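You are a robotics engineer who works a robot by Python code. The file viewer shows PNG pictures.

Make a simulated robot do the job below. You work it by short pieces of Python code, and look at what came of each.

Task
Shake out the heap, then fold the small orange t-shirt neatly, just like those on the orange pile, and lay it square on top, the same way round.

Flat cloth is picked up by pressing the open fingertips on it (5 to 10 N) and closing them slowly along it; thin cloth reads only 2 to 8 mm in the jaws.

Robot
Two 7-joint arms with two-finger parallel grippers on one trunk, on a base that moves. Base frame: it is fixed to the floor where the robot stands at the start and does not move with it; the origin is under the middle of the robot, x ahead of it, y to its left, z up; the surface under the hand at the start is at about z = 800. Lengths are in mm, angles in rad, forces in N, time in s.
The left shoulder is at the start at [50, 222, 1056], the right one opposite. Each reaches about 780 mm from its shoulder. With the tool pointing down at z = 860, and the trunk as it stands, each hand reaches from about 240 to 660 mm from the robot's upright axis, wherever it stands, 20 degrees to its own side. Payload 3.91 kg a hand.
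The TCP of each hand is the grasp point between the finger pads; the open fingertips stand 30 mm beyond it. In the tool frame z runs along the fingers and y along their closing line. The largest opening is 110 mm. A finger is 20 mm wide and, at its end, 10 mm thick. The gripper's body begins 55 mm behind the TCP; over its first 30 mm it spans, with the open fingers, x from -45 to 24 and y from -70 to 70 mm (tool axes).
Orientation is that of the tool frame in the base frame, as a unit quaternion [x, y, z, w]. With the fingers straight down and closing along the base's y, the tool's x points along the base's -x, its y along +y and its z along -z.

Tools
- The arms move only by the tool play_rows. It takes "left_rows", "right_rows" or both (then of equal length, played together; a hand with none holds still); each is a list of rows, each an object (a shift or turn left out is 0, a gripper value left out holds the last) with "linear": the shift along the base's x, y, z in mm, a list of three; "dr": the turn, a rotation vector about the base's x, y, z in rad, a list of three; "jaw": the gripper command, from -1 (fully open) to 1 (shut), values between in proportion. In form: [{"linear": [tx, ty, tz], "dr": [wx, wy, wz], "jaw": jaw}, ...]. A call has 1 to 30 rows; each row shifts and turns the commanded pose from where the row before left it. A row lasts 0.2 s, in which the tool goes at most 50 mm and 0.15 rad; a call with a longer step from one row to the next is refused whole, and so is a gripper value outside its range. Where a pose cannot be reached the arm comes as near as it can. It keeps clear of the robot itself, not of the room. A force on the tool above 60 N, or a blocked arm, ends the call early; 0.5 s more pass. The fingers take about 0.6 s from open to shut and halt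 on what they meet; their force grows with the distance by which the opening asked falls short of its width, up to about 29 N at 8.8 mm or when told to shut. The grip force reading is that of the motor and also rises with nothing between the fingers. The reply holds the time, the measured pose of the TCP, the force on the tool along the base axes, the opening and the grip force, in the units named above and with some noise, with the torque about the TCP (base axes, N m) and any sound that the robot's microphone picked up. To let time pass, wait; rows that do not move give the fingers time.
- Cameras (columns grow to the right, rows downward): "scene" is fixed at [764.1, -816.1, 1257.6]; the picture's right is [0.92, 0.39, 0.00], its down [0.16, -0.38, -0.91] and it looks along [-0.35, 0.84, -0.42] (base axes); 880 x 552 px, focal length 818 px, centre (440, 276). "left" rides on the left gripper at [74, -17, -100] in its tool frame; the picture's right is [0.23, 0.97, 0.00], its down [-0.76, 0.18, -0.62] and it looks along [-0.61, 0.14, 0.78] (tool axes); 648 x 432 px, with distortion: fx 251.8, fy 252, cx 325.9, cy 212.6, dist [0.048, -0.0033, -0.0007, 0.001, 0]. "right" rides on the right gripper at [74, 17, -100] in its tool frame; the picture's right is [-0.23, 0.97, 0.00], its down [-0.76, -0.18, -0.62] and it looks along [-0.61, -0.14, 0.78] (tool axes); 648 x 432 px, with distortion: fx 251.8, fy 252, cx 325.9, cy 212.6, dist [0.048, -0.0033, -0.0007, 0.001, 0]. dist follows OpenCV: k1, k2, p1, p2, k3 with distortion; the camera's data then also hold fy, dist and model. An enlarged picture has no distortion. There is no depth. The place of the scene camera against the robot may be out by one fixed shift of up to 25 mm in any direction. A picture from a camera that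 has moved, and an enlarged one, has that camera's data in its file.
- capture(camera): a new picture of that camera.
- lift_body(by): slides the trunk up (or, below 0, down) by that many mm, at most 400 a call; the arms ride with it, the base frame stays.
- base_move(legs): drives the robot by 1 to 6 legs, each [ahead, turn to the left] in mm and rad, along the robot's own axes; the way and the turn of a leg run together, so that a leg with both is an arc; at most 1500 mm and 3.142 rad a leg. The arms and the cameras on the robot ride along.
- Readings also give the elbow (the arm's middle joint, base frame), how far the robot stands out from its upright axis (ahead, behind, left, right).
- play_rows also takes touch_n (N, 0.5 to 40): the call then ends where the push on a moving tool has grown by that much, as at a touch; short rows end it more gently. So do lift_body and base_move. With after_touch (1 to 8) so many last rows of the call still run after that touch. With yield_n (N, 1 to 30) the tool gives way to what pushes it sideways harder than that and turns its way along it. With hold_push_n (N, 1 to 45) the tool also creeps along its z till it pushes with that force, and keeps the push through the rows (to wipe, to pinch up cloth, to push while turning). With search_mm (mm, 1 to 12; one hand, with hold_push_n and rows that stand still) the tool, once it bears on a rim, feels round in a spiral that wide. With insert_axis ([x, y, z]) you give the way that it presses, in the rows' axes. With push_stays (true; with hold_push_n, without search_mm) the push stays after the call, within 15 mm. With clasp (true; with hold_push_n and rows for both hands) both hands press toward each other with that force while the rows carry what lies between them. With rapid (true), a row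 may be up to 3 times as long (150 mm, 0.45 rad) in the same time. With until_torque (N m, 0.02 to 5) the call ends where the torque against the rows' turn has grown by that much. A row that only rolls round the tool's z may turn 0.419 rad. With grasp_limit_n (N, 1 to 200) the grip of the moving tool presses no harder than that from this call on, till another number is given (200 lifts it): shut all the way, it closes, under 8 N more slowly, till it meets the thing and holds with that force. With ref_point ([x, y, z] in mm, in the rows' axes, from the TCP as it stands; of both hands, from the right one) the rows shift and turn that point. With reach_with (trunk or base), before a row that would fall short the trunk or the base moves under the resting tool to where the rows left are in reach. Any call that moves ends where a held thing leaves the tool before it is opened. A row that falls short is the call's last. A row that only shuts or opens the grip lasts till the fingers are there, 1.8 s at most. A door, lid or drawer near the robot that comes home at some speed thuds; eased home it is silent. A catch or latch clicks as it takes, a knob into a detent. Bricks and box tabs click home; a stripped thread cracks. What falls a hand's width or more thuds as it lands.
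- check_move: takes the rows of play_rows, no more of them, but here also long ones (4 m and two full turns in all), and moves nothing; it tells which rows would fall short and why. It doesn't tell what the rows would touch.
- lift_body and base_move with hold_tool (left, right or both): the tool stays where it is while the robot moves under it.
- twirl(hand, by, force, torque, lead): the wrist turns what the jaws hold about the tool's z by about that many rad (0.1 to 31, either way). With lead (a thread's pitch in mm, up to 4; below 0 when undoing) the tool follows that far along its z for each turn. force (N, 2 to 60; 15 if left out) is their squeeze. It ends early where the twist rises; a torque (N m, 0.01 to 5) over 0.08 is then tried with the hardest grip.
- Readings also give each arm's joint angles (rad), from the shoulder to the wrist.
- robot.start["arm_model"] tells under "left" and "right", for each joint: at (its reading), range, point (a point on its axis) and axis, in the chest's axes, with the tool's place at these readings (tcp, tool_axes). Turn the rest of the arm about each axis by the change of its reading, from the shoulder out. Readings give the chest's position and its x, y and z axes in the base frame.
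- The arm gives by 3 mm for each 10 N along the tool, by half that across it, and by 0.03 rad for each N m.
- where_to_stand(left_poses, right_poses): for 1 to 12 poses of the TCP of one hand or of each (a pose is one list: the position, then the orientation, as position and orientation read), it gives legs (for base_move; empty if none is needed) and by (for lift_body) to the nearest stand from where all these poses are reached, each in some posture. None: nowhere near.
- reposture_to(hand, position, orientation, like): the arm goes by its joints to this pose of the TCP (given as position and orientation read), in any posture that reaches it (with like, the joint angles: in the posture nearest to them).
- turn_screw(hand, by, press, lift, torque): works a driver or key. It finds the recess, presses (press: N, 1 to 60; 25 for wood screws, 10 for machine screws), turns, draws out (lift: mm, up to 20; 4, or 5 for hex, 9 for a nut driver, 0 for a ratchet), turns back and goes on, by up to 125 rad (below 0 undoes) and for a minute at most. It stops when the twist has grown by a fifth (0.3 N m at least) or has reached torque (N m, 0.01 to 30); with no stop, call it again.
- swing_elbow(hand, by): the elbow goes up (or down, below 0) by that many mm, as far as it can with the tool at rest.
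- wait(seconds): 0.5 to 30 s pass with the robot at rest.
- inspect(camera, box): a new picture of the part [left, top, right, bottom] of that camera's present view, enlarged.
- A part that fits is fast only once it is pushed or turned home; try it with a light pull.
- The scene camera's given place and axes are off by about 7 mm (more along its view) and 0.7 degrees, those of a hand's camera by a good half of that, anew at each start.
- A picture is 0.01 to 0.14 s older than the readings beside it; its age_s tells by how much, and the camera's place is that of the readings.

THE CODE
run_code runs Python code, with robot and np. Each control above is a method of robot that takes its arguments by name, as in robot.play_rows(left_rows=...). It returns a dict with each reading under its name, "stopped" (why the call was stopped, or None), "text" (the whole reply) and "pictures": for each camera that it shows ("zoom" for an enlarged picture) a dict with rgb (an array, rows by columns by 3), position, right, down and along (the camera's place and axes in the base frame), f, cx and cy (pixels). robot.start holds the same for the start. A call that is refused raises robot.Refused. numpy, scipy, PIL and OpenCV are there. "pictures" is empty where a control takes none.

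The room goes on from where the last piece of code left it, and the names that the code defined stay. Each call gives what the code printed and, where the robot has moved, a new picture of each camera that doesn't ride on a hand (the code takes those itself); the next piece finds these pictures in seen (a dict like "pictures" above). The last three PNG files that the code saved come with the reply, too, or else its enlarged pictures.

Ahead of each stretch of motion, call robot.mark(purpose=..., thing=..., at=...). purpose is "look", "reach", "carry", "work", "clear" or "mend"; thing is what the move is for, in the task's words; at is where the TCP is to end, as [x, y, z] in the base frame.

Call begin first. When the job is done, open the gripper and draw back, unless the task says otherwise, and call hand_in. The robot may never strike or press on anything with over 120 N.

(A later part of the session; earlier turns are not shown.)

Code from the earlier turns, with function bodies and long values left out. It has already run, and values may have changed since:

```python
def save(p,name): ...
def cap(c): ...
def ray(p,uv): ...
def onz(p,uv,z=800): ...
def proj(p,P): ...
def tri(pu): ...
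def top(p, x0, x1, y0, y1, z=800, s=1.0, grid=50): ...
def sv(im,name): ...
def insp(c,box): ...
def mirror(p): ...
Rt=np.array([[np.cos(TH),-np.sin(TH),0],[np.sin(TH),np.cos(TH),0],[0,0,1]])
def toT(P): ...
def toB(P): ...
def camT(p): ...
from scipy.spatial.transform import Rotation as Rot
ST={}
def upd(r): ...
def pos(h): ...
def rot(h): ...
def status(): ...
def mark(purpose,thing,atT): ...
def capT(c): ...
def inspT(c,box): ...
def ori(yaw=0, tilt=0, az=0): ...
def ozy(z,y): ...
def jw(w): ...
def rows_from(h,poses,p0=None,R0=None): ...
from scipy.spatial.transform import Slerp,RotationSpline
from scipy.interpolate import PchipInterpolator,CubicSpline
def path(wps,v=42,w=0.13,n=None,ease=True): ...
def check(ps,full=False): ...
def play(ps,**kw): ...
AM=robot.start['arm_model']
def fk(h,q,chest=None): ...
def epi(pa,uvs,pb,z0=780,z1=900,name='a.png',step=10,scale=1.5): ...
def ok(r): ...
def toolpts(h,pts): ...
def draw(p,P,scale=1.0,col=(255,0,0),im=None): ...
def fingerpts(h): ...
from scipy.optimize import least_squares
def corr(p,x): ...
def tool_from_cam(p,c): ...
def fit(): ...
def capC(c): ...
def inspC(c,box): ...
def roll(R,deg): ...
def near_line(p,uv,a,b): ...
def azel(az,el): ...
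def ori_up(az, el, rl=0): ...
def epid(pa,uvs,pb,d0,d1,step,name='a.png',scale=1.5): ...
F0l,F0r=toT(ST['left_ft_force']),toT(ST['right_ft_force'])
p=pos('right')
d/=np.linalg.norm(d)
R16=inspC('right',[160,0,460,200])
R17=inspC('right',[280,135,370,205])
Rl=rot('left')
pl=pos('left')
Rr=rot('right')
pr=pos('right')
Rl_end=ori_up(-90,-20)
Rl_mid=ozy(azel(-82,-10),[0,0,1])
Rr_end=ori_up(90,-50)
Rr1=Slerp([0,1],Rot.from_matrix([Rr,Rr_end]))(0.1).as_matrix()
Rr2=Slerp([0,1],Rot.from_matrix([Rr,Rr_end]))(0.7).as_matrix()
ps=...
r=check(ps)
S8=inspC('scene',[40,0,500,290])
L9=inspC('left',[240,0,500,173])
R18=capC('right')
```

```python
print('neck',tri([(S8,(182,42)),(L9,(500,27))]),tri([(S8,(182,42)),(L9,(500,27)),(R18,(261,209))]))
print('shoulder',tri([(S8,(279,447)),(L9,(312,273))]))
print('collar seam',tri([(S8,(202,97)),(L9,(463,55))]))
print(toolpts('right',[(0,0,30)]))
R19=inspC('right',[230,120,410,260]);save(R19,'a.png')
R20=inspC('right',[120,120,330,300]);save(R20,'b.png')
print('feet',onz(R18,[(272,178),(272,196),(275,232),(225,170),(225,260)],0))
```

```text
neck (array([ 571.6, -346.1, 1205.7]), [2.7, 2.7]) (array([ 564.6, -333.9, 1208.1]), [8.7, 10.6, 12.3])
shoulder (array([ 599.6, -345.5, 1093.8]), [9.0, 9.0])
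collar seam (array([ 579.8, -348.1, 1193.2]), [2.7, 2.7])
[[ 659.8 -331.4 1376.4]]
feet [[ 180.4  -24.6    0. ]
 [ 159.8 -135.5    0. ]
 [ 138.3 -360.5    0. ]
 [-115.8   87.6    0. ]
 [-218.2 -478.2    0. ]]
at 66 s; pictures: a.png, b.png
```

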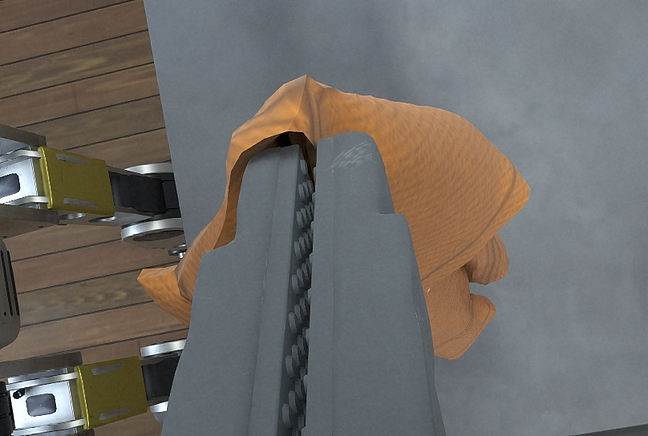

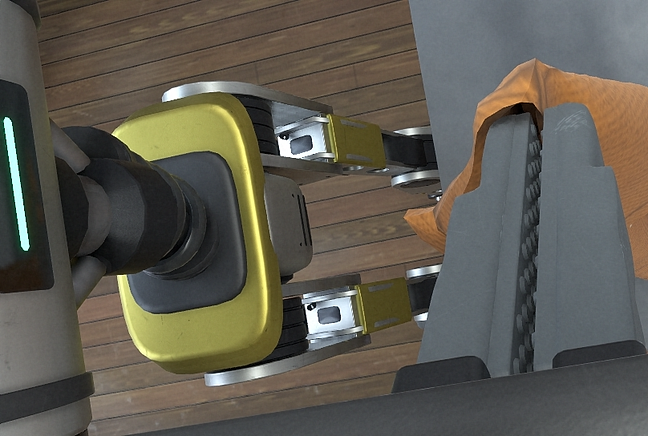

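```python
Rr_end=ori_up(42,-50);Pr=np.array([750,-265,1385.])-30*Rr_end[:,2]
Rl_end=ori_up(-45,-25);Pl=np.array([700,-228,1100.])-125*Rl_end[:,2]
ps=path({'left':[(Pl,Rl_end)],'right':[(Pr,Rr_end)]},n=13)
r=check(ps)
if ok(r):
    mark('reach','other shoulder of the small orange t-shirt',[700,-228,1100])
    play(ps);upd(robot.wait(seconds=1.5));status()
    L10=capC('left');save(L10,'a.png');Sf=capC('scene')
```

```text
check 13 rows: right hand would fall short: row 3, 4, 5, 6, 7, 8, 9, 10, 11, 12 (row 3: joint 2 at its end (1 is at the shoulder); short by 8.0 mm and 0.052 rad; another posture of the arm reaches the last pose; with reach_with the robot looks for a place from which the rows are in reach)
at 66 s; pictures: scene
```

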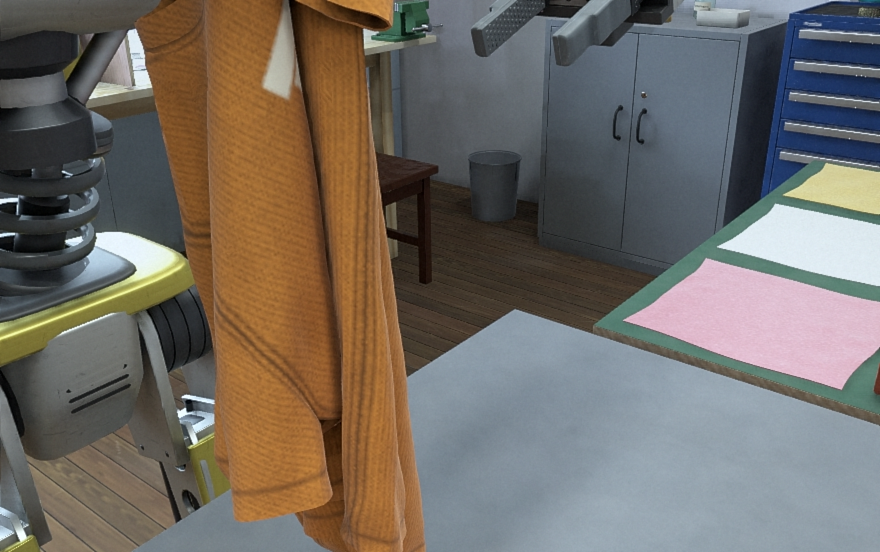

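```python
def ik(h,P,R,seed,chest=None,wreg=0.5,margin=0.03,elbow=None):
    rg=np.array(AM[h]['range']);lo,hi=rg[:,0]+margin,rg[:,1]-margin;seed=np.clip(seed,lo+1e-3,hi-1e-3)
    def res(q):
        t,Q,pts,_=fk(h,q,chest)
        r=list(t-P)+list(200*Rot.from_matrix(Q@R.T).as_rotvec())+list(wreg*(q-seed))
        if elbow is not None: r+=list(0.02*(pts[3]-elbow))
        return np.array(r)
    s=least_squares(res,seed,bounds=(lo,hi))
    return s.x,float(np.linalg.norm(s.fun[:6]))
q0=np.array(ST['right_joint angles'])
for seed in ([2.3,0.6,-1.67,1.29,-0.56,1.5,-0.68],[2.3,0.6,2.5,1.29,-0.56,1.5,-0.68],[1.8,0.5,1.2,1.29,-0.56,1.5,-0.68],[1.8,0.5,-1.2,1.29,-0.56,1.5,-0.68]):
    for (Pt,Rt_) in ((pos('right'),rot('right')),(Pr,Rr_end)):
        q,e=ik('right',Pt,Rt_,np.array(seed))
        tr=np.array([fk('right',q0+(q-q0)*s)[0] for s in np.linspace(0,1,7)])
        print(np.round(q,2).tolist(),round(e,1),'elbow',fk('right',q)[2][3].round(0),'\n   ',tr.round(0).tolist())
print(np.round(q0,2).tolist())
```

```text
[2.32, 0.6, -1.67, 1.29, -0.57, 1.51, -0.67] 0.0 elbow [ 470. -640. 1405.] 
    [[659.0, -351.0, 1399.0], [648.0, -550.0, 1460.0], [600.0, -705.0, 1435.0], [617.0, -735.0, 1362.0], [678.0, -632.0, 1343.0], [692.0, -469.0, 1378.0], [660.0, -351.0, 1399.0]]
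[2.52, 0.3, -1.95, 1.22, -0.81, 1.15, 0.14] 0.0 elbow [ 457. -559. 1462.] 
    [[659.0, -351.0, 1399.0], [659.0, -582.0, 1462.0], [626.0, -750.0, 1411.0], [685.0, -740.0, 1324.0], [765.0, -568.0, 1330.0], [761.0, -367.0, 1377.0], [736.0, -278.0, 1408.0]]
[2.73, -0.37, 2.54, 1.2, 1.25, 1.98, -1.75] 18.3 elbow [ 411. -392. 1482.] 
    [[659.0, -351.0, 1399.0], [395.0, -525.0, 1622.0], [84.0, -705.0, 1494.0], [74.0, -811.0, 1147.0], [388.0, -778.0, 972.0], [677.0, -605.0, 1140.0], [670.0, -362.0, 1406.0]]
[2.49, -0.37, 2.54, 0.49, 1.15, 1.69, -0.57] 57.1 elbow [ 467. -392. 1444.] 
    [[659.0, -351.0, 1399.0], [421.0, -556.0, 1649.0], [97.0, -788.0, 1535.0], [82.0, -929.0, 1150.0], [448.0, -878.0, 931.0], [798.0, -626.0, 1120.0], [768.0, -281.0, 1436.0]]
[1.75, 0.35, -0.6, 1.29, -1.29, 1.98, -0.33] 0.0 elbow [ 557. -582. 1298.] 
    [[659.0, -351.0, 1399.0], [643.0, -558.0, 1456.0], [589.0, -717.0, 1425.0], [593.0, -765.0, 1337.0], [659.0, -688.0, 1293.0], [701.0, -527.0, 1334.0], [660.0, -351.0, 1399.0]]
[1.79, 0.06, -0.58, 1.22, -2.03, 1.92, 0.25] 0.0 elbow [ 569. -497. 1311.] 
    [[659.0, -351.0, 1399.0], [655.0, -595.0, 1453.0], [603.0, -780.0, 1390.0], [633.0, -814.0, 1265.0], [737.0, -693.0, 1220.0], [794.0, -487.0, 1296.0], [736.0, -278.0, 1408.0]]
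[2.1, 0.58, -1.29, 1.29, -0.82, 1.63, -0.53] 0.0 elbow [ 503. -636. 1366.] 
    [[659.0, -351.0, 1399.0], [648.0, -548.0, 1458.0], [600.0, -703.0, 1436.0], [609.0, -744.0, 1361.0], [670.0, -657.0, 1332.0], [695.0, -496.0, 1368.0], [660.0, -351.0, 1399.0]]
[2.29, 0.34, -1.56, 1.22, -1.16, 1.34, 0.27] 0.0 elbow [ 497. -569. 1421.] 
    [[659.0, -351.0, 1399.0], [660.0, -578.0, 1460.0], [621.0, -751.0, 1413.0], [667.0, -765.0, 1318.0], [757.0, -620.0, 1307.0], [774.0, -417.0, 1365.0], [736.0, -278.0, 1408.0]]
[-0.82, 2.54, 1.47, 1.3, -0.56, 1.51, -0.68]
at 66 s; pictures: none, as the robot has not moved
```

```python
def quatB(R): return [float(v) for v in Rot.from_matrix(Rt@R).as_quat()]
qlike,_=ik('right',Pr,Rr_end,np.array([2.29,0.34,-1.56,1.22,-1.16,1.34,0.27]))
mark('reach','other shoulder of the small orange t-shirt (present it to the left hand)',Pr)
try:
    r=upd(robot.reposture_to(hand='right',position=[float(v) for v in toB(Pr)],orientation=quatB(Rr_end),like=[float(v) for v in qlike]))
    print(r['text']);status()
except robot.Refused as e: print('refused',e)
```

```text
refused it found no way there; nothing moved
at 66 s; pictures: scene
```

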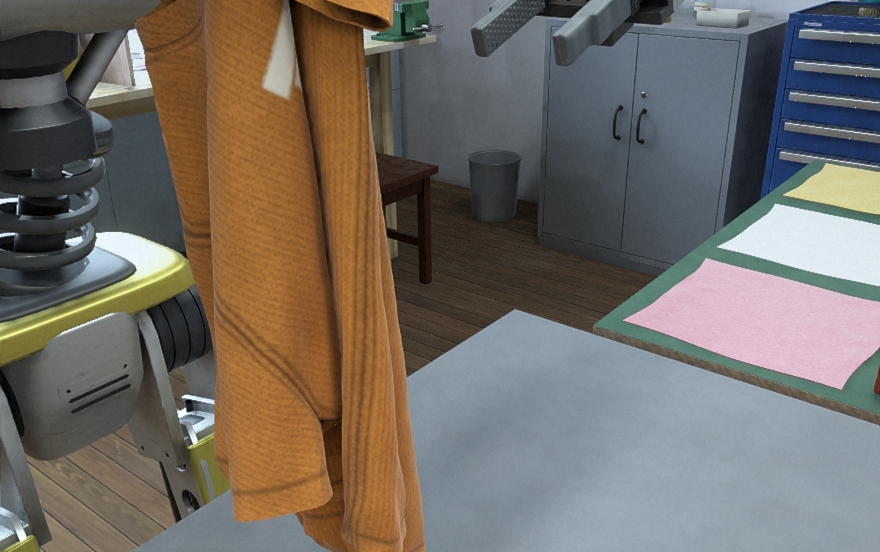

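```python
from scipy.optimize import minimize
rg=np.array(AM['right']['range']);P0=fk('right',q0)[0]
def metrics(q):
    F=[fk('right',q0+(q-q0)*s) for s in np.linspace(0,1,13)];tr=np.array([f[0] for f in F])
    u=tr[-1]-tr[0];t=np.clip((tr-tr[0])@u/(u@u),0,1);dev=np.linalg.norm(tr-tr[0]-np.outer(t,u),axis=1).max()
    L=np.linalg.norm(np.diff(tr,axis=0),axis=1).sum()
    ang=sum(Rot.from_matrix(F[i+1][1]@F[i][1].T).magnitude() for i in range(12))+Rot.from_matrix(F[-1][1]@Rr_end.T).magnitude()
    return tr,dev,L+np.linalg.norm(tr[-1]-Pr),ang,max(f[1][2,2] for f in F),F
def cost(q):
    tr,dev,L,ang,zz,F=metrics(q)
    pen=lambda v:max(0,v)**2
    return L+120*ang+pen(dev-170)+pen(1385-tr[:,2].min())+pen(540-tr[:,0].min())+pen(tr[:,0].max()-760)+1e4*pen(zz+0.05)+1e4*pen(q[1]-1.2)+1e4*pen(1.5-q[0])
best=None
for seed in ([2.0,1.15,-1.4,1.7,-0.3,1.5,-0.68],[1.6,1.15,-1.0,1.9,-0.5,1.2,-0.68]):
    s=minimize(cost,seed,method='SLSQP',bounds=[(a+.1,b-.1) for a,b in rg],options={'maxiter':60})
    tr,dev,L,ang,zz,F=metrics(s.x);print(np.round(s.x,2).tolist(),round(s.fun),round(dev),round(L),round(ang,2),'\n',tr[::2].round(0).tolist(),np.round(F[-1][1][:,2],2))
    if best is None or s.fun<best.fun: best=s
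```

```text
[1.49, 1.21, -0.3, 2.19, -1.15, 1.46, 0.32] 972 148 743 1.89 
 [[659.0, -351.0, 1399.0], [637.0, -461.0, 1436.0], [596.0, -557.0, 1445.0], [564.0, -612.0, 1424.0], [555.0, -611.0, 1396.0], [555.0, -558.0, 1385.0], [540.0, -473.0, 1388.0]] [ 0.6  0.7 -0.5]
[1.49, 1.21, -0.3, 2.19, -1.15, 1.46, 0.32] 972 148 743 1.89 
 [[659.0, -351.0, 1399.0], [637.0, -461.0, 1436.0], [596.0, -557.0, 1445.0], [564.0, -612.0, 1424.0], [555.0, -611.0, 1396.0], [555.0, -558.0, 1385.0], [540.0, -473.0, 1388.0]] [ 0.6  0.7 -0.5]
at 66 s; pictures: none, as the robot has not moved
```

```python
qm=best.x;Pm,Rm,_,_=fk('right',qm)
U,_,Vt=np.linalg.svd(Rm);Rm=U@Vt
try:
    r=upd(robot.reposture_to(hand='right',position=[float(v) for v in toB(Pm)],orientation=quatB(Rm),like=[float(v) for v in qm]))
    status()
    ps=path({'left':[(Pl,Rl_end)],'right':[(Pr,Rr_end)]},n=13)
    r=check(ps)
    if ok(r) and ST['right_grip_width']>1:
        mark('reach','other shoulder of the small orange t-shirt',[700,-228,1100])
        play(ps);upd(robot.wait(seconds=2));status()
        L10=capC('left');save(L10,'a.png');Sf=capC('scene')
except robot.Refused as e: print('refused',e)
```

```text
left pos [ 659.5 -109.8 1190.4] z [0.0, -0.94, -0.35] y [-1.0, -0.0, 0.0] F [ 1.3 -3.2  1.9] w 50.4 gf 0.0 q [1.81, 1.18, -1.78, 1.81, -0.33, 0.98, -1.34] elb [ 415.  222. 1258.]
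right pos [ 539.8 -472.8 1388.1] z [0.6, 0.66, -0.45] y [0.76, -0.65, 0.05] F [ 1.  -1.6 -0.3] w 1.8 gf 29.5 q [0.68, 2.28, 0.01, 2.19, -0.17, 0.78, -0.56] elb [ 173. -712. 1395.]
t 69.4 base [ 230.3 -267.2] -0.001 chest [ 232.8 -266.1 1230.7] stopped None
check 13 rows: right hand would fall short: row 11, 12, 13 (row 11: joint 2 at its end (1 is at the shoulder); short by 24.0 mm and 0.035 rad; another posture of the arm reaches the last pose; with reach_with the robot looks for a place from which the rows are in reach)
at 70 s; pictures: scene
```

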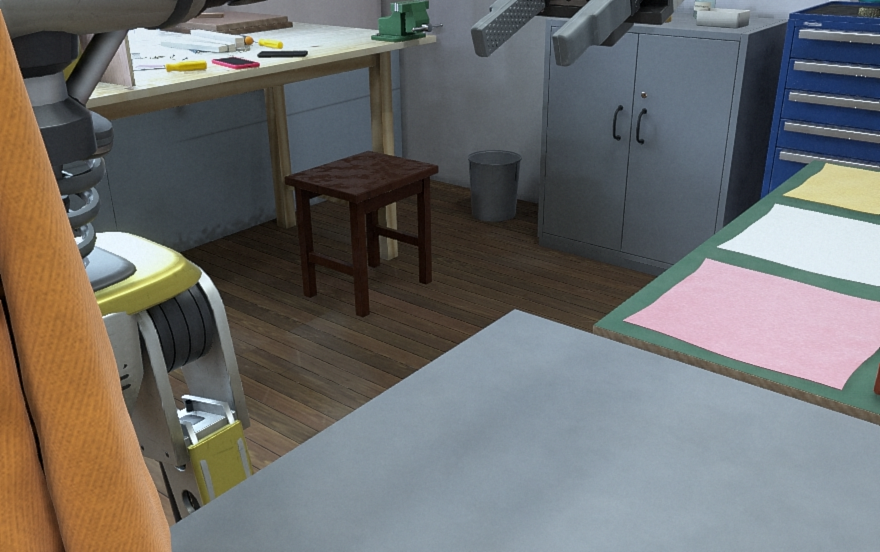

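```python
q0=np.array(ST['right_joint angles']);P0=fk('right',q0)[0]
for seed in ([2.29,0.34,-1.56,1.22,-1.16,1.34,0.27],[1.79,0.06,-0.58,1.22,-2.03,1.92,0.25],[2.52,0.3,-1.95,1.22,-0.81,1.15,0.14],[2.8,0.1,-2.5,1.22,-0.3,1.1,0.14]):
    q,e=ik('right',Pr,Rr_end,np.array(seed));tr,dev,L,ang,zz,F=metrics(q)
    print(np.round(q,2).tolist(),round(e),'dev',round(dev),'zmin',tr[:,2].min().round(),'\n',tr[::2].round(0).tolist())
```

```text
[2.29, 0.34, -1.56, 1.22, -1.16, 1.34, 0.27] 0 dev 131 zmin 1388.0 
 [[540.0, -473.0, 1388.0], [558.0, -549.0, 1418.0], [603.0, -575.0, 1411.0], [662.0, -535.0, 1401.0], [707.0, -446.0, 1399.0], [728.0, -348.0, 1399.0], [736.0, -278.0, 1408.0]]
[1.79, 0.06, -0.58, 1.22, -2.03, 1.92, 0.25] 0 dev 158 zmin 1386.0 
 [[540.0, -473.0, 1388.0], [553.0, -538.0, 1412.0], [597.0, -578.0, 1406.0], [663.0, -567.0, 1392.0], [725.0, -500.0, 1386.0], [754.0, -394.0, 1394.0], [736.0, -278.0, 1408.0]]
[2.52, 0.3, -1.95, 1.22, -0.81, 1.15, 0.14] 0 dev 125 zmin 1388.0 
 [[540.0, -473.0, 1388.0], [560.0, -552.0, 1419.0], [608.0, -569.0, 1413.0], [666.0, -511.0, 1405.0], [703.0, -409.0, 1401.0], [720.0, -318.0, 1394.0], [736.0, -278.0, 1408.0]]
[2.73, 0.16, -2.37, 1.22, -0.32, 1.01, -0.11] 0 dev 113 zmin 1376.0 
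 [[540.0, -473.0, 1388.0], [562.0, -552.0, 1420.0], [615.0, -553.0, 1413.0], [669.0, -469.0, 1406.0], [693.0, -353.0, 1394.0], [709.0, -278.0, 1376.0], [736.0, -278.0, 1408.0]]
at 70 s; pictures: none, as the robot has not moved
```

```python
mark('reach','other shoulder of the small orange t-shirt (present it to the left hand)',Pr)
try:
    r=upd(robot.reposture_to(hand='right',position=[float(v) for v in toB(Pr)],orientation=quatB(Rr_end),like=[float(v) for v in qlike]))
    status()
    ps=path({'left':[(Pl,Rl_end)]},n=11)
    r=check(ps)
    if ok(r) and ST['right_grip_width']>1:
        mark('reach','other shoulder of the small orange t-shirt',[700,-228,1100])
        play(ps);upd(robot.wait(seconds=2));status()
        L10=capC('left');save(L10,'a.png');Sf=capC('scene')
except robot.Refused as e: print('refused',e)
```

```text
refused it found no way there; nothing moved
at 71 s; pictures: scene
```

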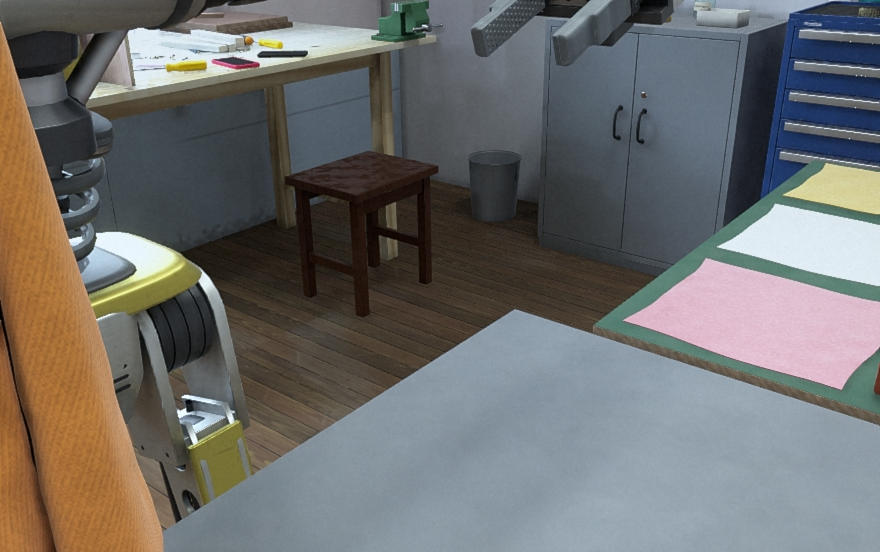

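```python
def orth(R): U,_,Vt=np.linalg.svd(R);return U@Vt
def jpath(h,qs,n):
    qs=np.array(qs);T=np.r_[0,np.cumsum(np.linalg.norm(np.diff(qs,axis=0),axis=1))];T/=T[-1]
    Q=PchipInterpolator(T,qs)(np.linspace(0,1,n+1)[1:])
    return [(fk(h,q)[0],orth(fk(h,q)[1]),None) for q in Q]
cands={}
for k,seed in enumerate(([2.29,0.34,-1.56,1.22,-1.16,1.34,0.27],[1.79,0.06,-0.58,1.22,-2.03,1.92,0.25],[2.52,0.3,-1.95,1.22,-0.81,1.15,0.14])):
    q,e=ik('right',Pr,Rr_end,np.array(seed))
    cands[k]={'right':jpath('right',[q0,q],18)};check(cands[k])
```

```text
check 18 rows: every row is in reach
check 18 rows: every row is in reach
check 18 rows: every row is in reach
at 71 s; pictures: scene
```

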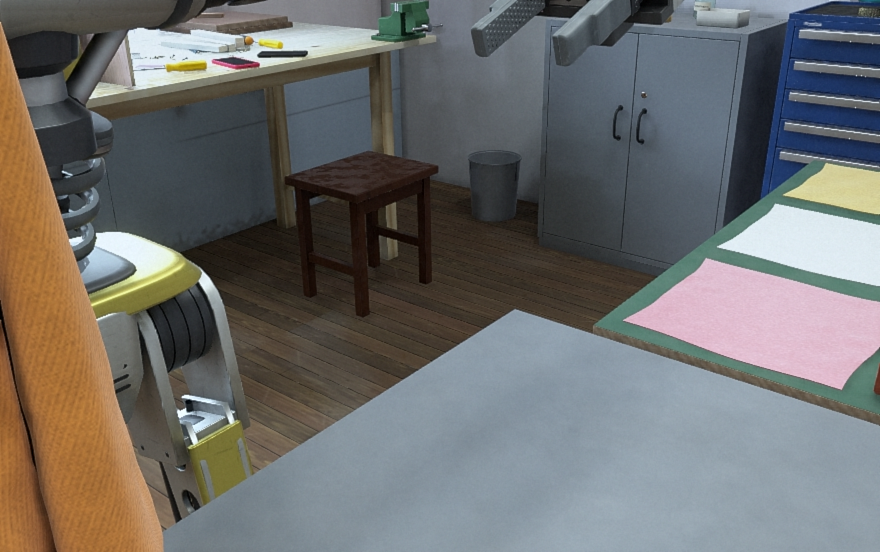

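```python
t={'right':cands[0]['right']+[(np.array([820,-300,1200.]),ori_up(30,-50),None),(np.array([820,-300,950.]),ori_up(30,-50),None)]}
r=check(t)
if ok(r):
    q,e=ik('right',Pr,Rr_end,np.array([2.29,0.34,-1.56,1.22,-1.16,1.34,0.27]))
    N=22;s=np.linspace(0,1,N+1)[1:];s=0.5*s+0.5*(3*s**2-2*s**3)
    pr_=[(fk('right',q0+(q-q0)*a)[0],orth(fk('right',q0+(q-q0)*a)[1]),None) for a in s]
    pl_=path({'left':[(Pl,Rl_end)]},n=N)['left']
    ps={'left':pl_,'right':pr_}
    print(max(np.linalg.norm(d['linear']) for d in rows_from('right',pr_)),max(np.linalg.norm(d['dr']) for d in rows_from('right',pr_)))
    r=check(ps)
    if ok(r):
        mark('reach','other shoulder of the small orange t-shirt',[700,-228,1100])
        play(ps);upd(robot.wait(seconds=2));status()
        L10=capC('left');save(L10,'a.png');Sf=capC('scene')
```

```text
check 20 rows: every row is in reach
34.87233266789711 0.10093973764932797
check 22 rows: every row is in reach
["left joints allow a turn about the tool's z of: [4.363, -2.269]", "right joints allow a turn about the tool's z of: [2.618, -3.316]"]
left pos [ 622.3 -147.9 1153.4] z [0.63, -0.66, -0.42] y [-0.72, -0.69, 0.0] F [ 1.1 -3.5  2.6] w 50.4 gf 0.0 q [1.99, 1.29, -2.01, 2.51, -2.35, 0.49, 0.92] elb [ 381.  236. 1265.]
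right pos [ 735.6 -277.7 1407.8] z [0.48, 0.43, -0.76] y [0.67, -0.74, -0.0] F [ 0.9 -1.1 -0.7] w 1.8 gf 29.3 q [2.03, 0.28, -1.11, 1.23, -1.54, 1.59, 0.33] elb [ 538. -555. 1369.]
t 78.2 base [ 230.3 -267.2] -0.001 chest [ 232.8 -266.  1232.1] stopped None
at 80 s; pictures: scene, a.png
```

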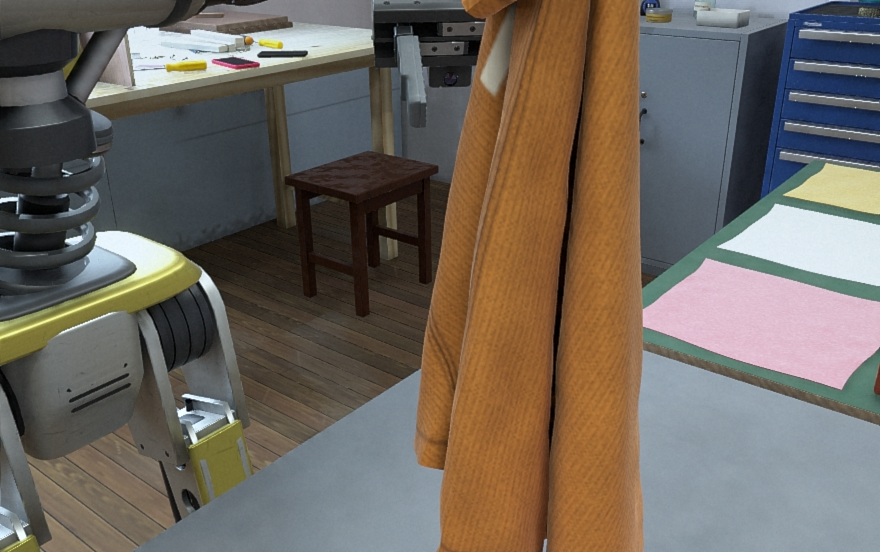

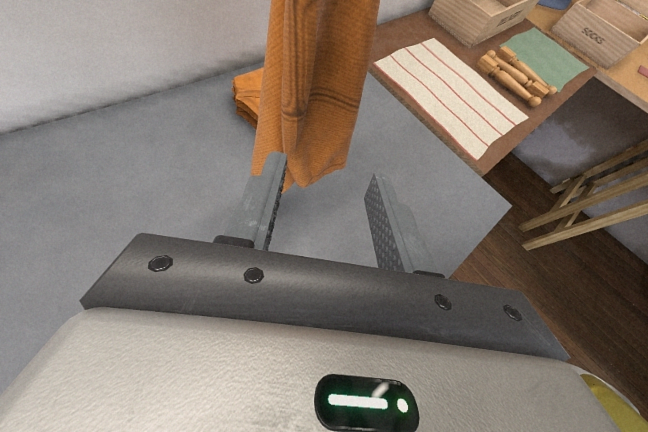

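```python
L11=inspC('left',[170,0,470,200]);save(L11,'a.png')
L12=inspC('left',[235,60,385,160]);save(L12,'b.png')
R21=inspC('right',[220,100,420,260]);save(R21,'c.png')
```

```text
at 80 s; pictures: a.png, b.png, c.png
```

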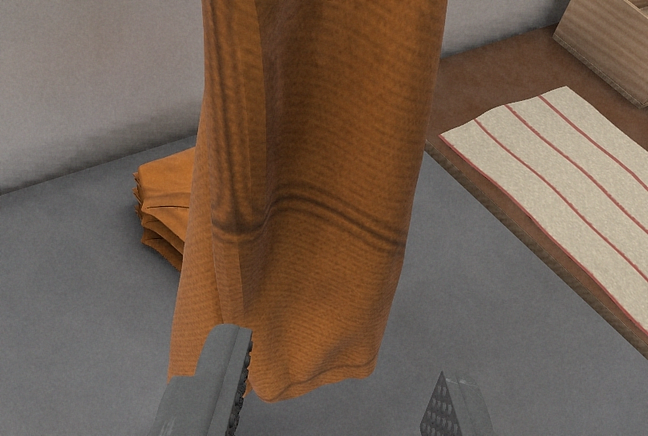

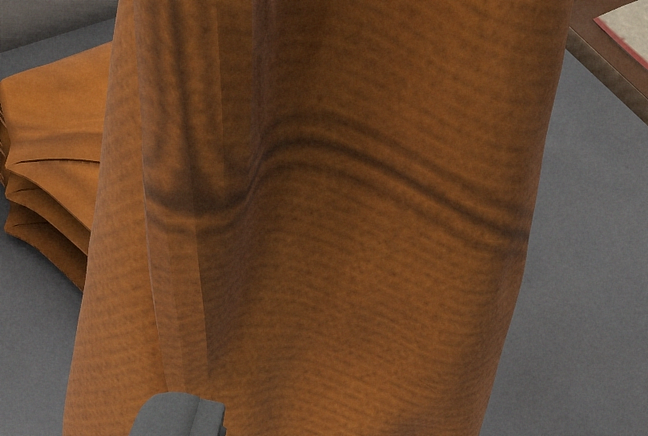

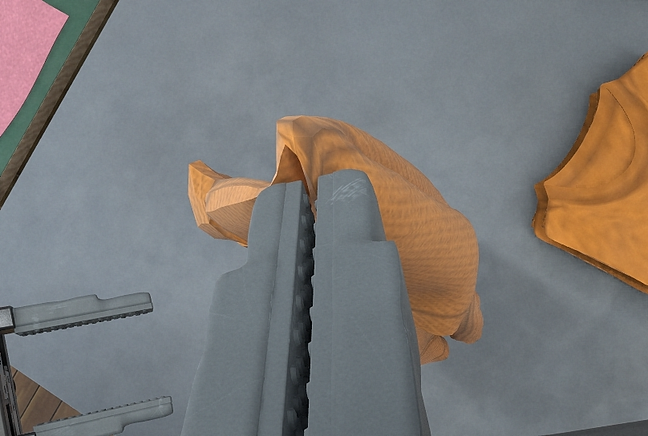

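```python
E1=onz(L12,(183,212),1103)[0];print(E1,onz(L12,(183,212),1090),onz(L12,(183,212),1115))
Rl=ori_up(-42,-25)
Pp=E1-70*Rl[:,2]
ps=path({'left':[(Pp,Rl,jw(50))]},v=25)
r=check(ps)
if ok(r):
    play(ps);status()
    uv=proj(capC('left'),E1)[0]
    L13=inspC('left',[uv[0]-90,uv[1]-60,uv[0]+90,uv[1]+60]);sv(draw(L13,[E1]),'a.png')
    L14=capC('left');save(L14,'b.png')
```

```text
[ 732.9 -198.8 1103. ] [[ 744.  -207.5 1090. ]] [[ 722.7 -190.7 1115. ]]
check 4 rows: every row is in reach
["left joints allow a turn about the tool's z of: [4.538, -3.316]"]
left pos [ 685.8 -155.7 1132.5] z [0.68, -0.6, -0.42] y [-0.67, -0.74, -0.01] F [-0.7 -3.6  1.1] w 50.4 gf 0.1 q [1.86, 1.11, -1.96, 2.31, -2.54, 0.5, 1.11] elb [ 431.  213. 1265.]
right pos [ 735.6 -277.6 1407.8] z [0.48, 0.43, -0.76] y [0.67, -0.74, -0.0] F [ 1.  -1.  -0.8] w 1.8 gf 29.1 q [2.03, 0.28, -1.1, 1.22, -1.54, 1.59, 0.33] elb [ 538. -554. 1368.]
t 81.3 base [ 230.3 -267.2] -0.001 chest [ 232.9 -266.  1229.5] stopped None
at 83 s; pictures: scene, a.png, b.png
```

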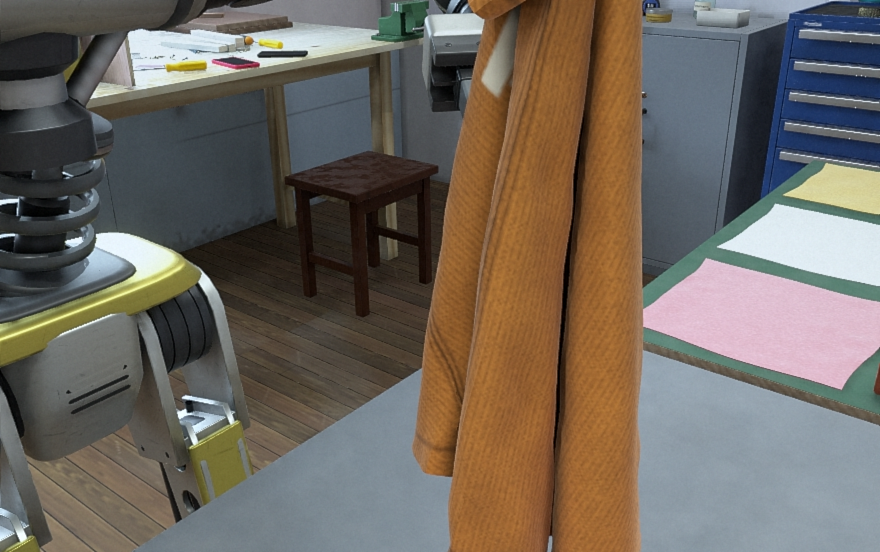

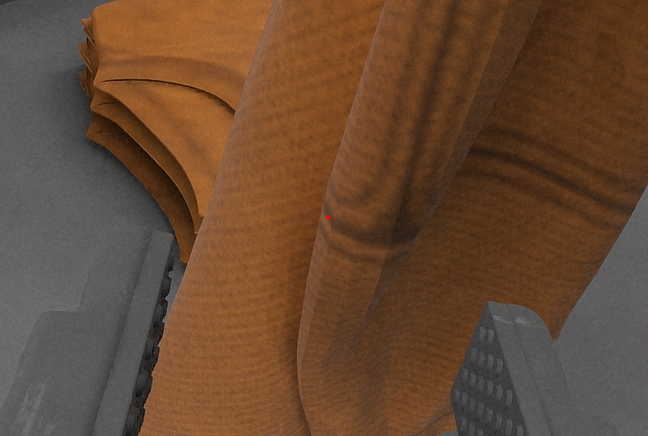

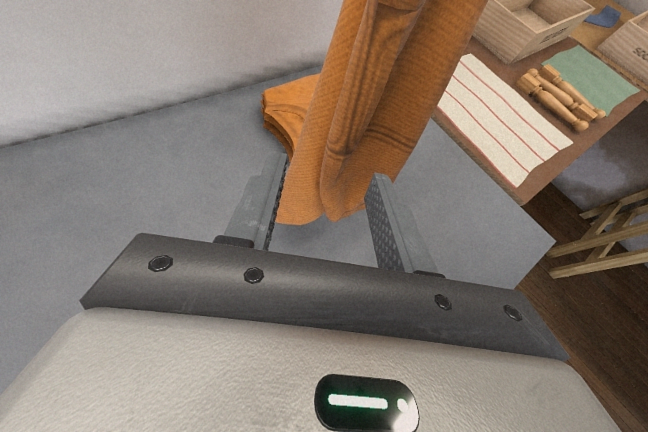

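```python
print('seam cross',tri([(L12,(197,205)),(L13,(385,238))]))
print('seam cross lower line',tri([(L12,(198,222)),(L13,(381,254))]))
print('hollow',tri([(L12,(300,142)),(L13,(485,155))]))
print('right rim',tri([(L12,(525,240)),(L13,(628,210))]))
epid(L12,[(197,205),(142,190),(95,200),(250,190)],L13,-260,-170,10)
```

```text
seam cross (array([ 708.1, -182.6, 1133. ]), [0.9, 0.9])
seam cross lower line (array([ 707.5, -182.5, 1129.9]), [0.8, 0.8])
hollow (array([ 713.5, -208.9, 1132.5]), [1.8, 1.8])
right rim (array([ 714.1, -295.6, 1070.1]), [2.3, 2.3])
at 83 s; pictures: a.png
```

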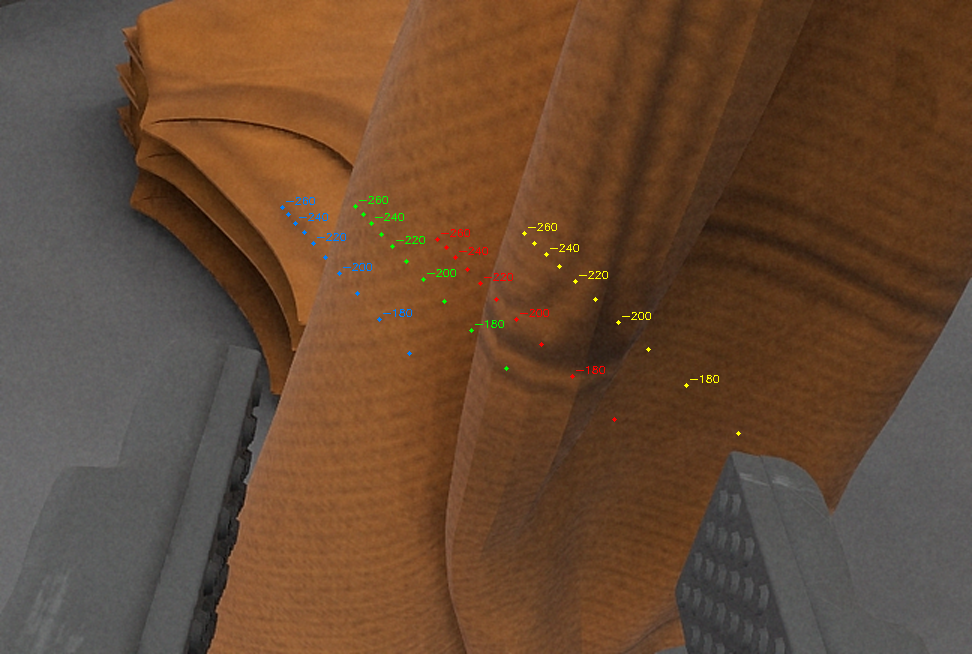

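```python
Rl=ori_up(-72,-25)
tip=np.array([719,-199,1122.]);Pg=tip-30*Rl[:,2]
Rm=ori_up(-62,-25)
ps=path({'left':[(np.array([713,-178,1129.])-30*Rm[:,2],Rm,jw(42)),(Pg,Rl,jw(42))]},v=15,w=0.1)
r=check(ps)
if ok(r):
    play(ps);status()
    L15=inspC('left',[235,110,415,230]);sv(draw(L15,toolpts('left',[(10,0,z) for z in (30,20,10,0)])),'a.png')
```

```text
check 7 rows: every row is in reach
["left joints allow a turn about the tool's z of: [4.363, -1.745]"]
left pos [ 710.3 -173.1 1133.8] z [0.27, -0.86, -0.43] y [-0.95, -0.31, 0.01] F [ 1.7 -2.2  2.2] w 42.5 gf 0.0 q [2.24, 0.78, -2.52, 1.89, -2.7, -0.43, 1.26] elb [ 467.  157. 1354.]
right pos [ 735.9 -278.1 1407.4] z [0.48, 0.43, -0.76] y [0.67, -0.74, -0.0] F [ 1.  -1.  -1.1] w 1.8 gf 28.9 q [2.03, 0.28, -1.11, 1.23, -1.54, 1.59, 0.33] elb [ 538. -555. 1368.]
t 84.6 base [ 230.3 -267.2] -0.001 chest [ 232.9 -266.1 1231.3] stopped None
at 85 s; pictures: scene, a.png
```

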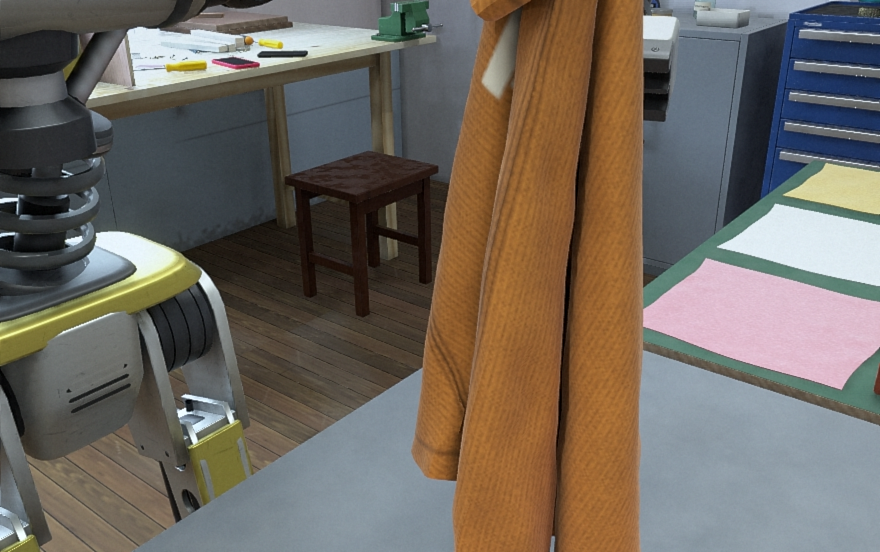

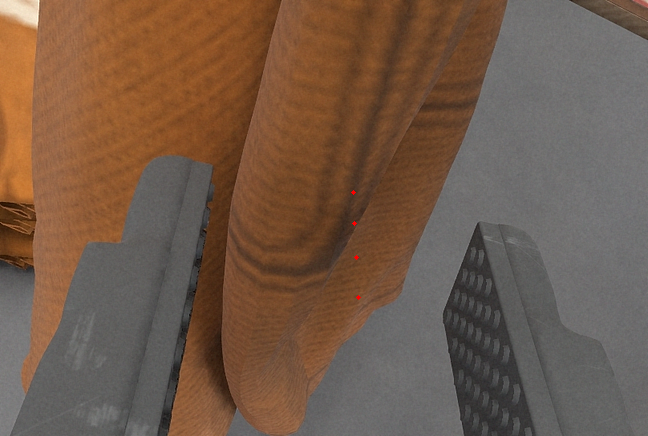

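```python
Rl=rot('left');p=pos('left');p2=p-7*Rl[:,1]+4*Rl[:,0]
play({'left':[((p+p2)/2,Rl,jw(30)),(p2,Rl,jw(16)),(p2,Rl,1),(p2,Rl,1)]});status()
L15=inspC('left',[235,90,415,210]);save(L15,'a.png')
```

```text
["left joints allow a turn about the tool's z of: [4.363, -1.745]"]
left pos [ 717.6 -171.9 1137.7] z [0.28, -0.86, -0.43] y [-0.95, -0.31, 0.0] F [ 0.7 -1.4  1. ] w 2.2 gf 24.4 q [2.24, 0.76, -2.53, 1.86, -2.7, -0.44, 1.27] elb [ 469.  153. 1357.]
right pos [ 735.9 -278.  1407.4] z [0.48, 0.43, -0.76] y [0.67, -0.74, -0.0] F [ 0.9 -0.9 -1. ] w 1.8 gf 28.4 q [2.03, 0.28, -1.1, 1.23, -1.54, 1.59, 0.33] elb [ 538. -555. 1368.]
t 86.4 base [ 230.3 -267.2] -0.001 chest [ 232.9 -266.  1231.3] stopped None
at 87 s; pictures: scene, a.png
```

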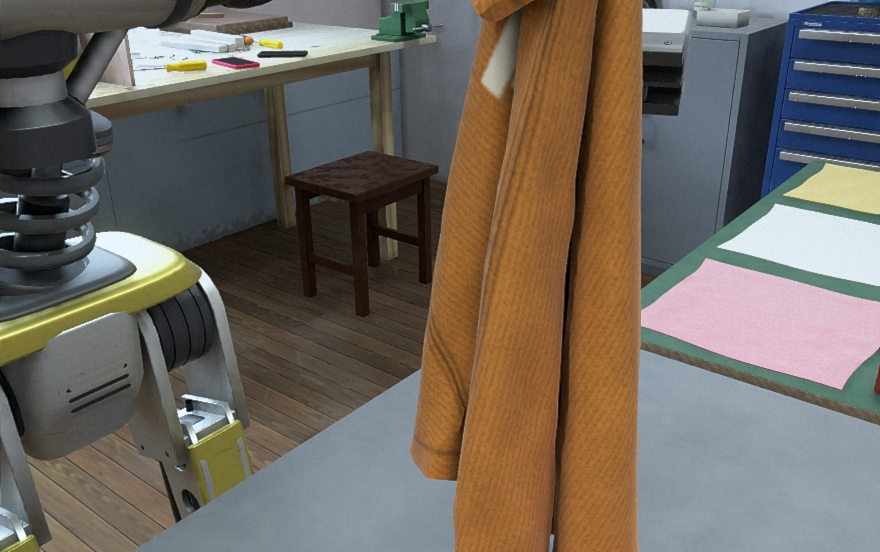

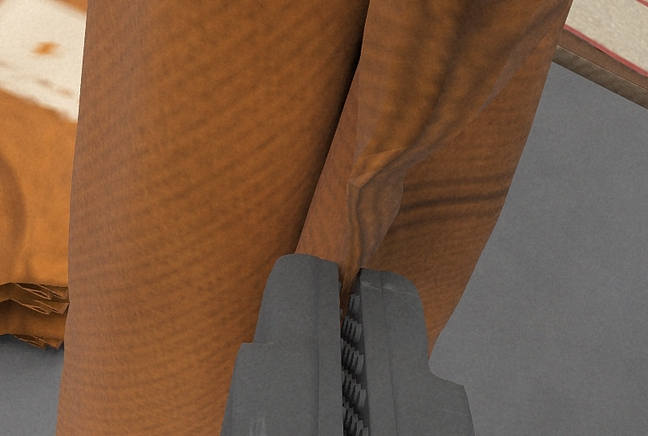

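```python
def ozx(z,x):
    z=np.array(z,float);z/=np.linalg.norm(z);x=np.array(x,float);x-=z*(x@z);x/=np.linalg.norm(x)
    return np.c_[x,np.cross(z,x),z]
Zv=np.array([0,0,1.]);TIP=25
def hold(c,az,w,tl,tr,pl=15,pr=15):
    e=azel(az,0);f=azel(az+90,0);c=np.array(c,float);o={}
    for h,sg,t,p in (('left',1,tl,pl),('right',-1,tr,pr)):
        t,p=np.radians(t),np.radians(p)
        z=(-Zv*np.cos(t)+f*np.sin(t))*np.cos(p)+sg*e*np.sin(p)
        R=ozx(z,sg*e);o[h]=(c-sg*e*w/2-TIP*R[:,2],R)
    return o
def tips(h): return toolpts(h,[(0,0,TIP)])[0]
print(tips('left'),tips('right'),np.linalg.norm(tips('left')-tips('right')))
Hh=hold([660,-240,1360],-62,280,45,50,15,5)
Hm={'left':(np.array([660,-100,1270.]),Slerp([0,1],Rot.from_matrix([rot('left'),Hh['left'][1]]))(.55).as_matrix()),
    'right':((pos('right')+Hh['right'][0])/2,Slerp([0,1],Rot.from_matrix([rot('right'),Hh['right'][1]]))(.55).as_matrix())}
ps=path({h:[Hm[h],Hh[h]] for h in Hh})
def spans(ps): return [round(float(np.linalg.norm(a[0]+TIP*a[1][:,2]-b[0]-TIP*b[1][:,2]))) for a,b in zip(ps['left'],ps['right'])]
print(spans(ps));r=check(ps)
```

```text
[ 724.6 -193.4 1127. ] [ 747.8 -267.1 1388.3] 272.52848891693657
[266, 257, 251, 248, 248, 248, 248, 251, 257, 266, 275, 280]
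check 12 rows: left hand would fall short: row 2, 3, 4, 5, 6, 7, 8, 9, 10, 11, 12 (row 2: joint 3, 5 at its end (1 is at the shoulder); short by 24.0 mm and 0.087 rad; another posture of the arm reaches the last pose; with reach_with the robot looks for a place from which the rows are in reach)
at 87 s; pictures: scene
```

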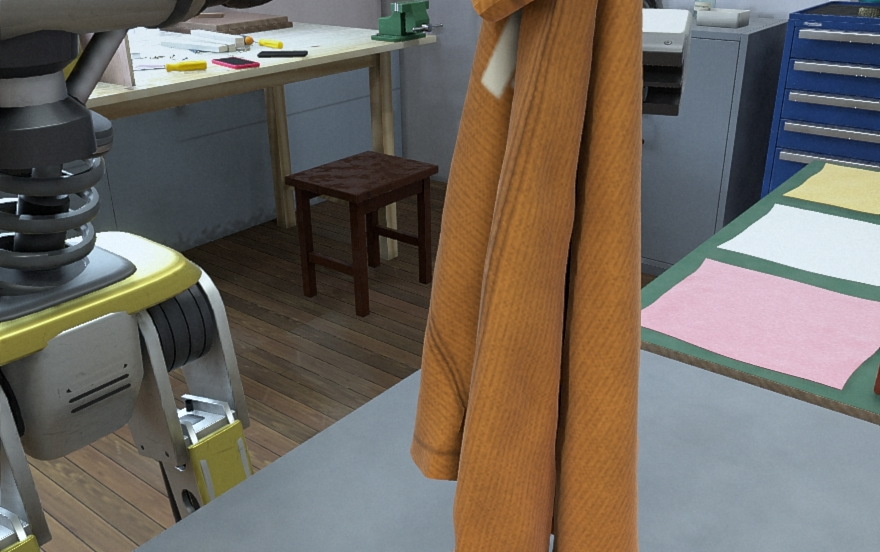

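```python
qL=np.array(ST['left_joint angles']);qR=np.array(ST['right_joint angles'])
qLt,e=ik('left',*Hh['left'],np.array([2.3,0.9,-1.9,1.8,-1.2,1.2,-0.5]));print(np.round(qLt,2).tolist(),e,fk('left',qLt)[2][3])
qRt,e=ik('right',*Hh['right'],qR);print(np.round(qRt,2).tolist(),e)
def jlin(h,qa,qb,N):
    s=np.linspace(0,1,N+1)[1:];s=0.5*s+0.5*(3*s**2-2*s**3)
    return [(fk(h,qa+(qb-qa)*a)[0],orth(fk(h,qa+(qb-qa)*a)[1]),None) for a in s]
def maxstep(ps): return {h:(round(max(np.linalg.norm(d['linear']) for d in rows_from(h,L))),round(max(np.linalg.norm(d['dr']) for d in rows_from(h,L)),3)) for h,L in ps.items()}
N=16
ps={'left':jlin('left',qL,qLt,N),'right':path({'right':[Hh['right']]},n=N)['right']}
print(spans(ps),maxstep(ps));print(np.array([p[0] for p in ps['left']])[::2]);r=check(ps)
```

```text
[2.83, 0.72, -1.8, 2.09, -1.27, 1.57, 0.09] 0.001446004046409587 [ 361.5  137.2 1455.1]
[1.9, 0.7, -1.05, 1.74, -1.61, 1.47, -0.98] 0.0023113176651537175
[253, 230, 206, 184, 167, 156, 151, 152, 158, 168, 182, 199, 220, 242, 263, 280] {'left': (30, np.float64(0.113)), 'right': (7, np.float64(0.095))}
[[ 729.5 -176.2 1155.5]
 [ 755.4 -181.8 1205.1]
 [ 771.6 -180.6 1262.1]
 [ 767.4 -172.8 1312.5]
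 [ 739.9 -162.  1347.2]
 [ 694.3 -150.3 1365.7]
 [ 641.4 -137.4 1373.4]
 [ 594.  -124.3 1376.3]]
check 16 rows: every row is in reach
at 87 s; pictures: scene
```

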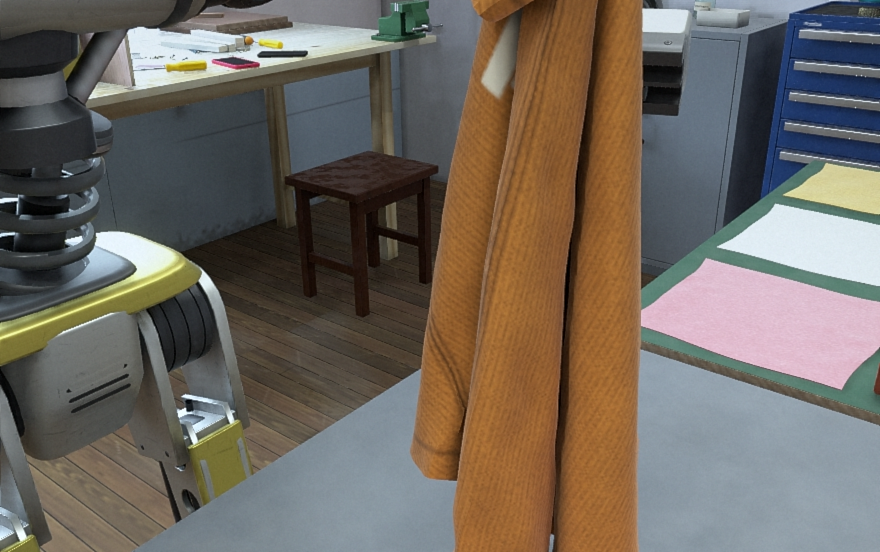

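```python
pa=path({'right':[(Hh['right'][0],rot('right'))]},n=8,w=10)['right']
pb=ps['right']
ps['right']=[((pa[min(i,7)][0]),pb[i][1],None) for i in range(N)]
print(spans(ps),maxstep(ps));r=check(ps)
if ok(r) and max(spans(ps))<290:
    mark('work','shake out the small orange t-shirt',Hh['left'][0])
    play(ps);status()
    L16=capC('left');save(L16,'a.png');R22=capC('right');save(R22,'b.png')
```

```text
[253, 230, 209, 193, 184, 184, 191, 197, 198, 202, 209, 220, 234, 250, 266, 280] {'left': (30, np.float64(0.113)), 'right': (15, np.float64(0.095))}
check 16 rows: every row is in reach
["left joints allow a turn about the tool's z of: [3.142, -2.967]", "right joints allow a turn about the tool's z of: [4.014, -1.92]"]
left pos [ 575.6 -118.7 1376.8] z [0.72, 0.09, -0.68] y [-0.62, -0.34, -0.71] F [ 0.4 -2.6 -1.2] w 2.2 gf 23.7 q [2.7, 0.74, -1.66, 2.09, -1.32, 1.66, 0.12] elb [ 385.  140. 1442.]
right pos [ 709.9 -374.4 1376.2] z [0.64, 0.43, -0.64] y [0.56, 0.3, 0.77] F [ 0.3 -0.7  0.4] w 1.8 gf 28.9 q [1.9, 0.69, -1.04, 1.74, -1.62, 1.48, -0.98] elb [ 506. -666. 1316.]
t 90.3 base [ 230.3 -267.2] -0.001 chest [ 232.9 -266.  1230.2] stopped None
at 92 s; pictures: scene, a.png, b.png
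```

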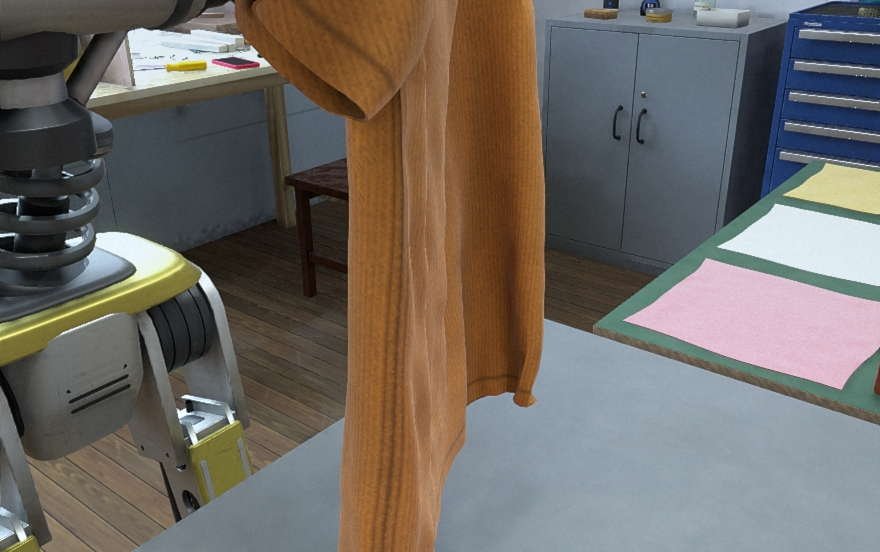

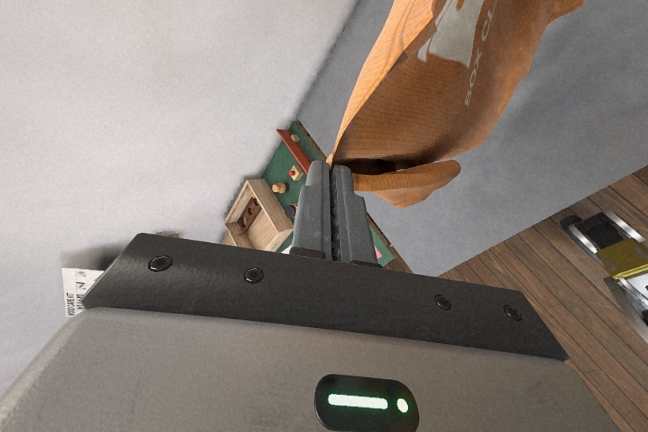

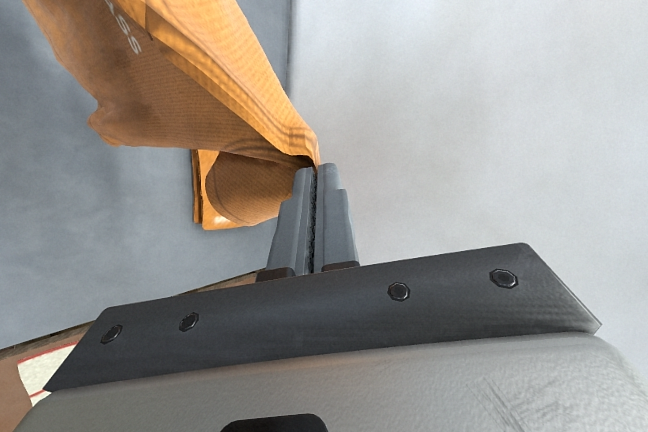

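```python
f=azel(28,0);d=f*55+Zv*95
def shake_rows(h):
    p,R=pos(h),rot(h);L=[]
    for k in range(3): L+=[(p+d,R),(p+d,R),(p,R),(p,R)]
    return L
ps={h:shake_rows(h) for h in ('left','right')}
r=check(ps)
if ok(r):
    mark('work','shake out the small orange t-shirt',pos('left'))
    play(ps,rapid=True);status()
    L16=capC('left');save(L16,'a.png');R22=capC('right');save(R22,'b.png')
```

```text
check 12 rows: every row is in reach
["left joints allow a turn about the tool's z of: [3.142, -2.967]", "right joints allow a turn about the tool's z of: [4.014, -1.92]"]
left pos [ 576.2 -118.1 1376.3] z [0.73, 0.09, -0.68] y [-0.62, -0.34, -0.71] F [-1.3 -2.7 -0.3] w 2.2 gf 24.3 q [2.7, 0.74, -1.65, 2.09, -1.32, 1.66, 0.12] elb [ 386.  141. 1441.]
right pos [ 709.7 -374.  1376.3] z [0.63, 0.43, -0.64] y [0.57, 0.3, 0.77] F [ 0.6 -0.8  0.3] w 1.8 gf 28.7 q [1.88, 0.68, -1.02, 1.74, -1.62, 1.49, -0.98] elb [ 507. -665. 1315.]
t 97.2 base [ 230.4 -267.2] -0.001 chest [ 233.  -265.9 1230.5] stopped None
at 99 s; pictures: scene, a.png, b.png
```

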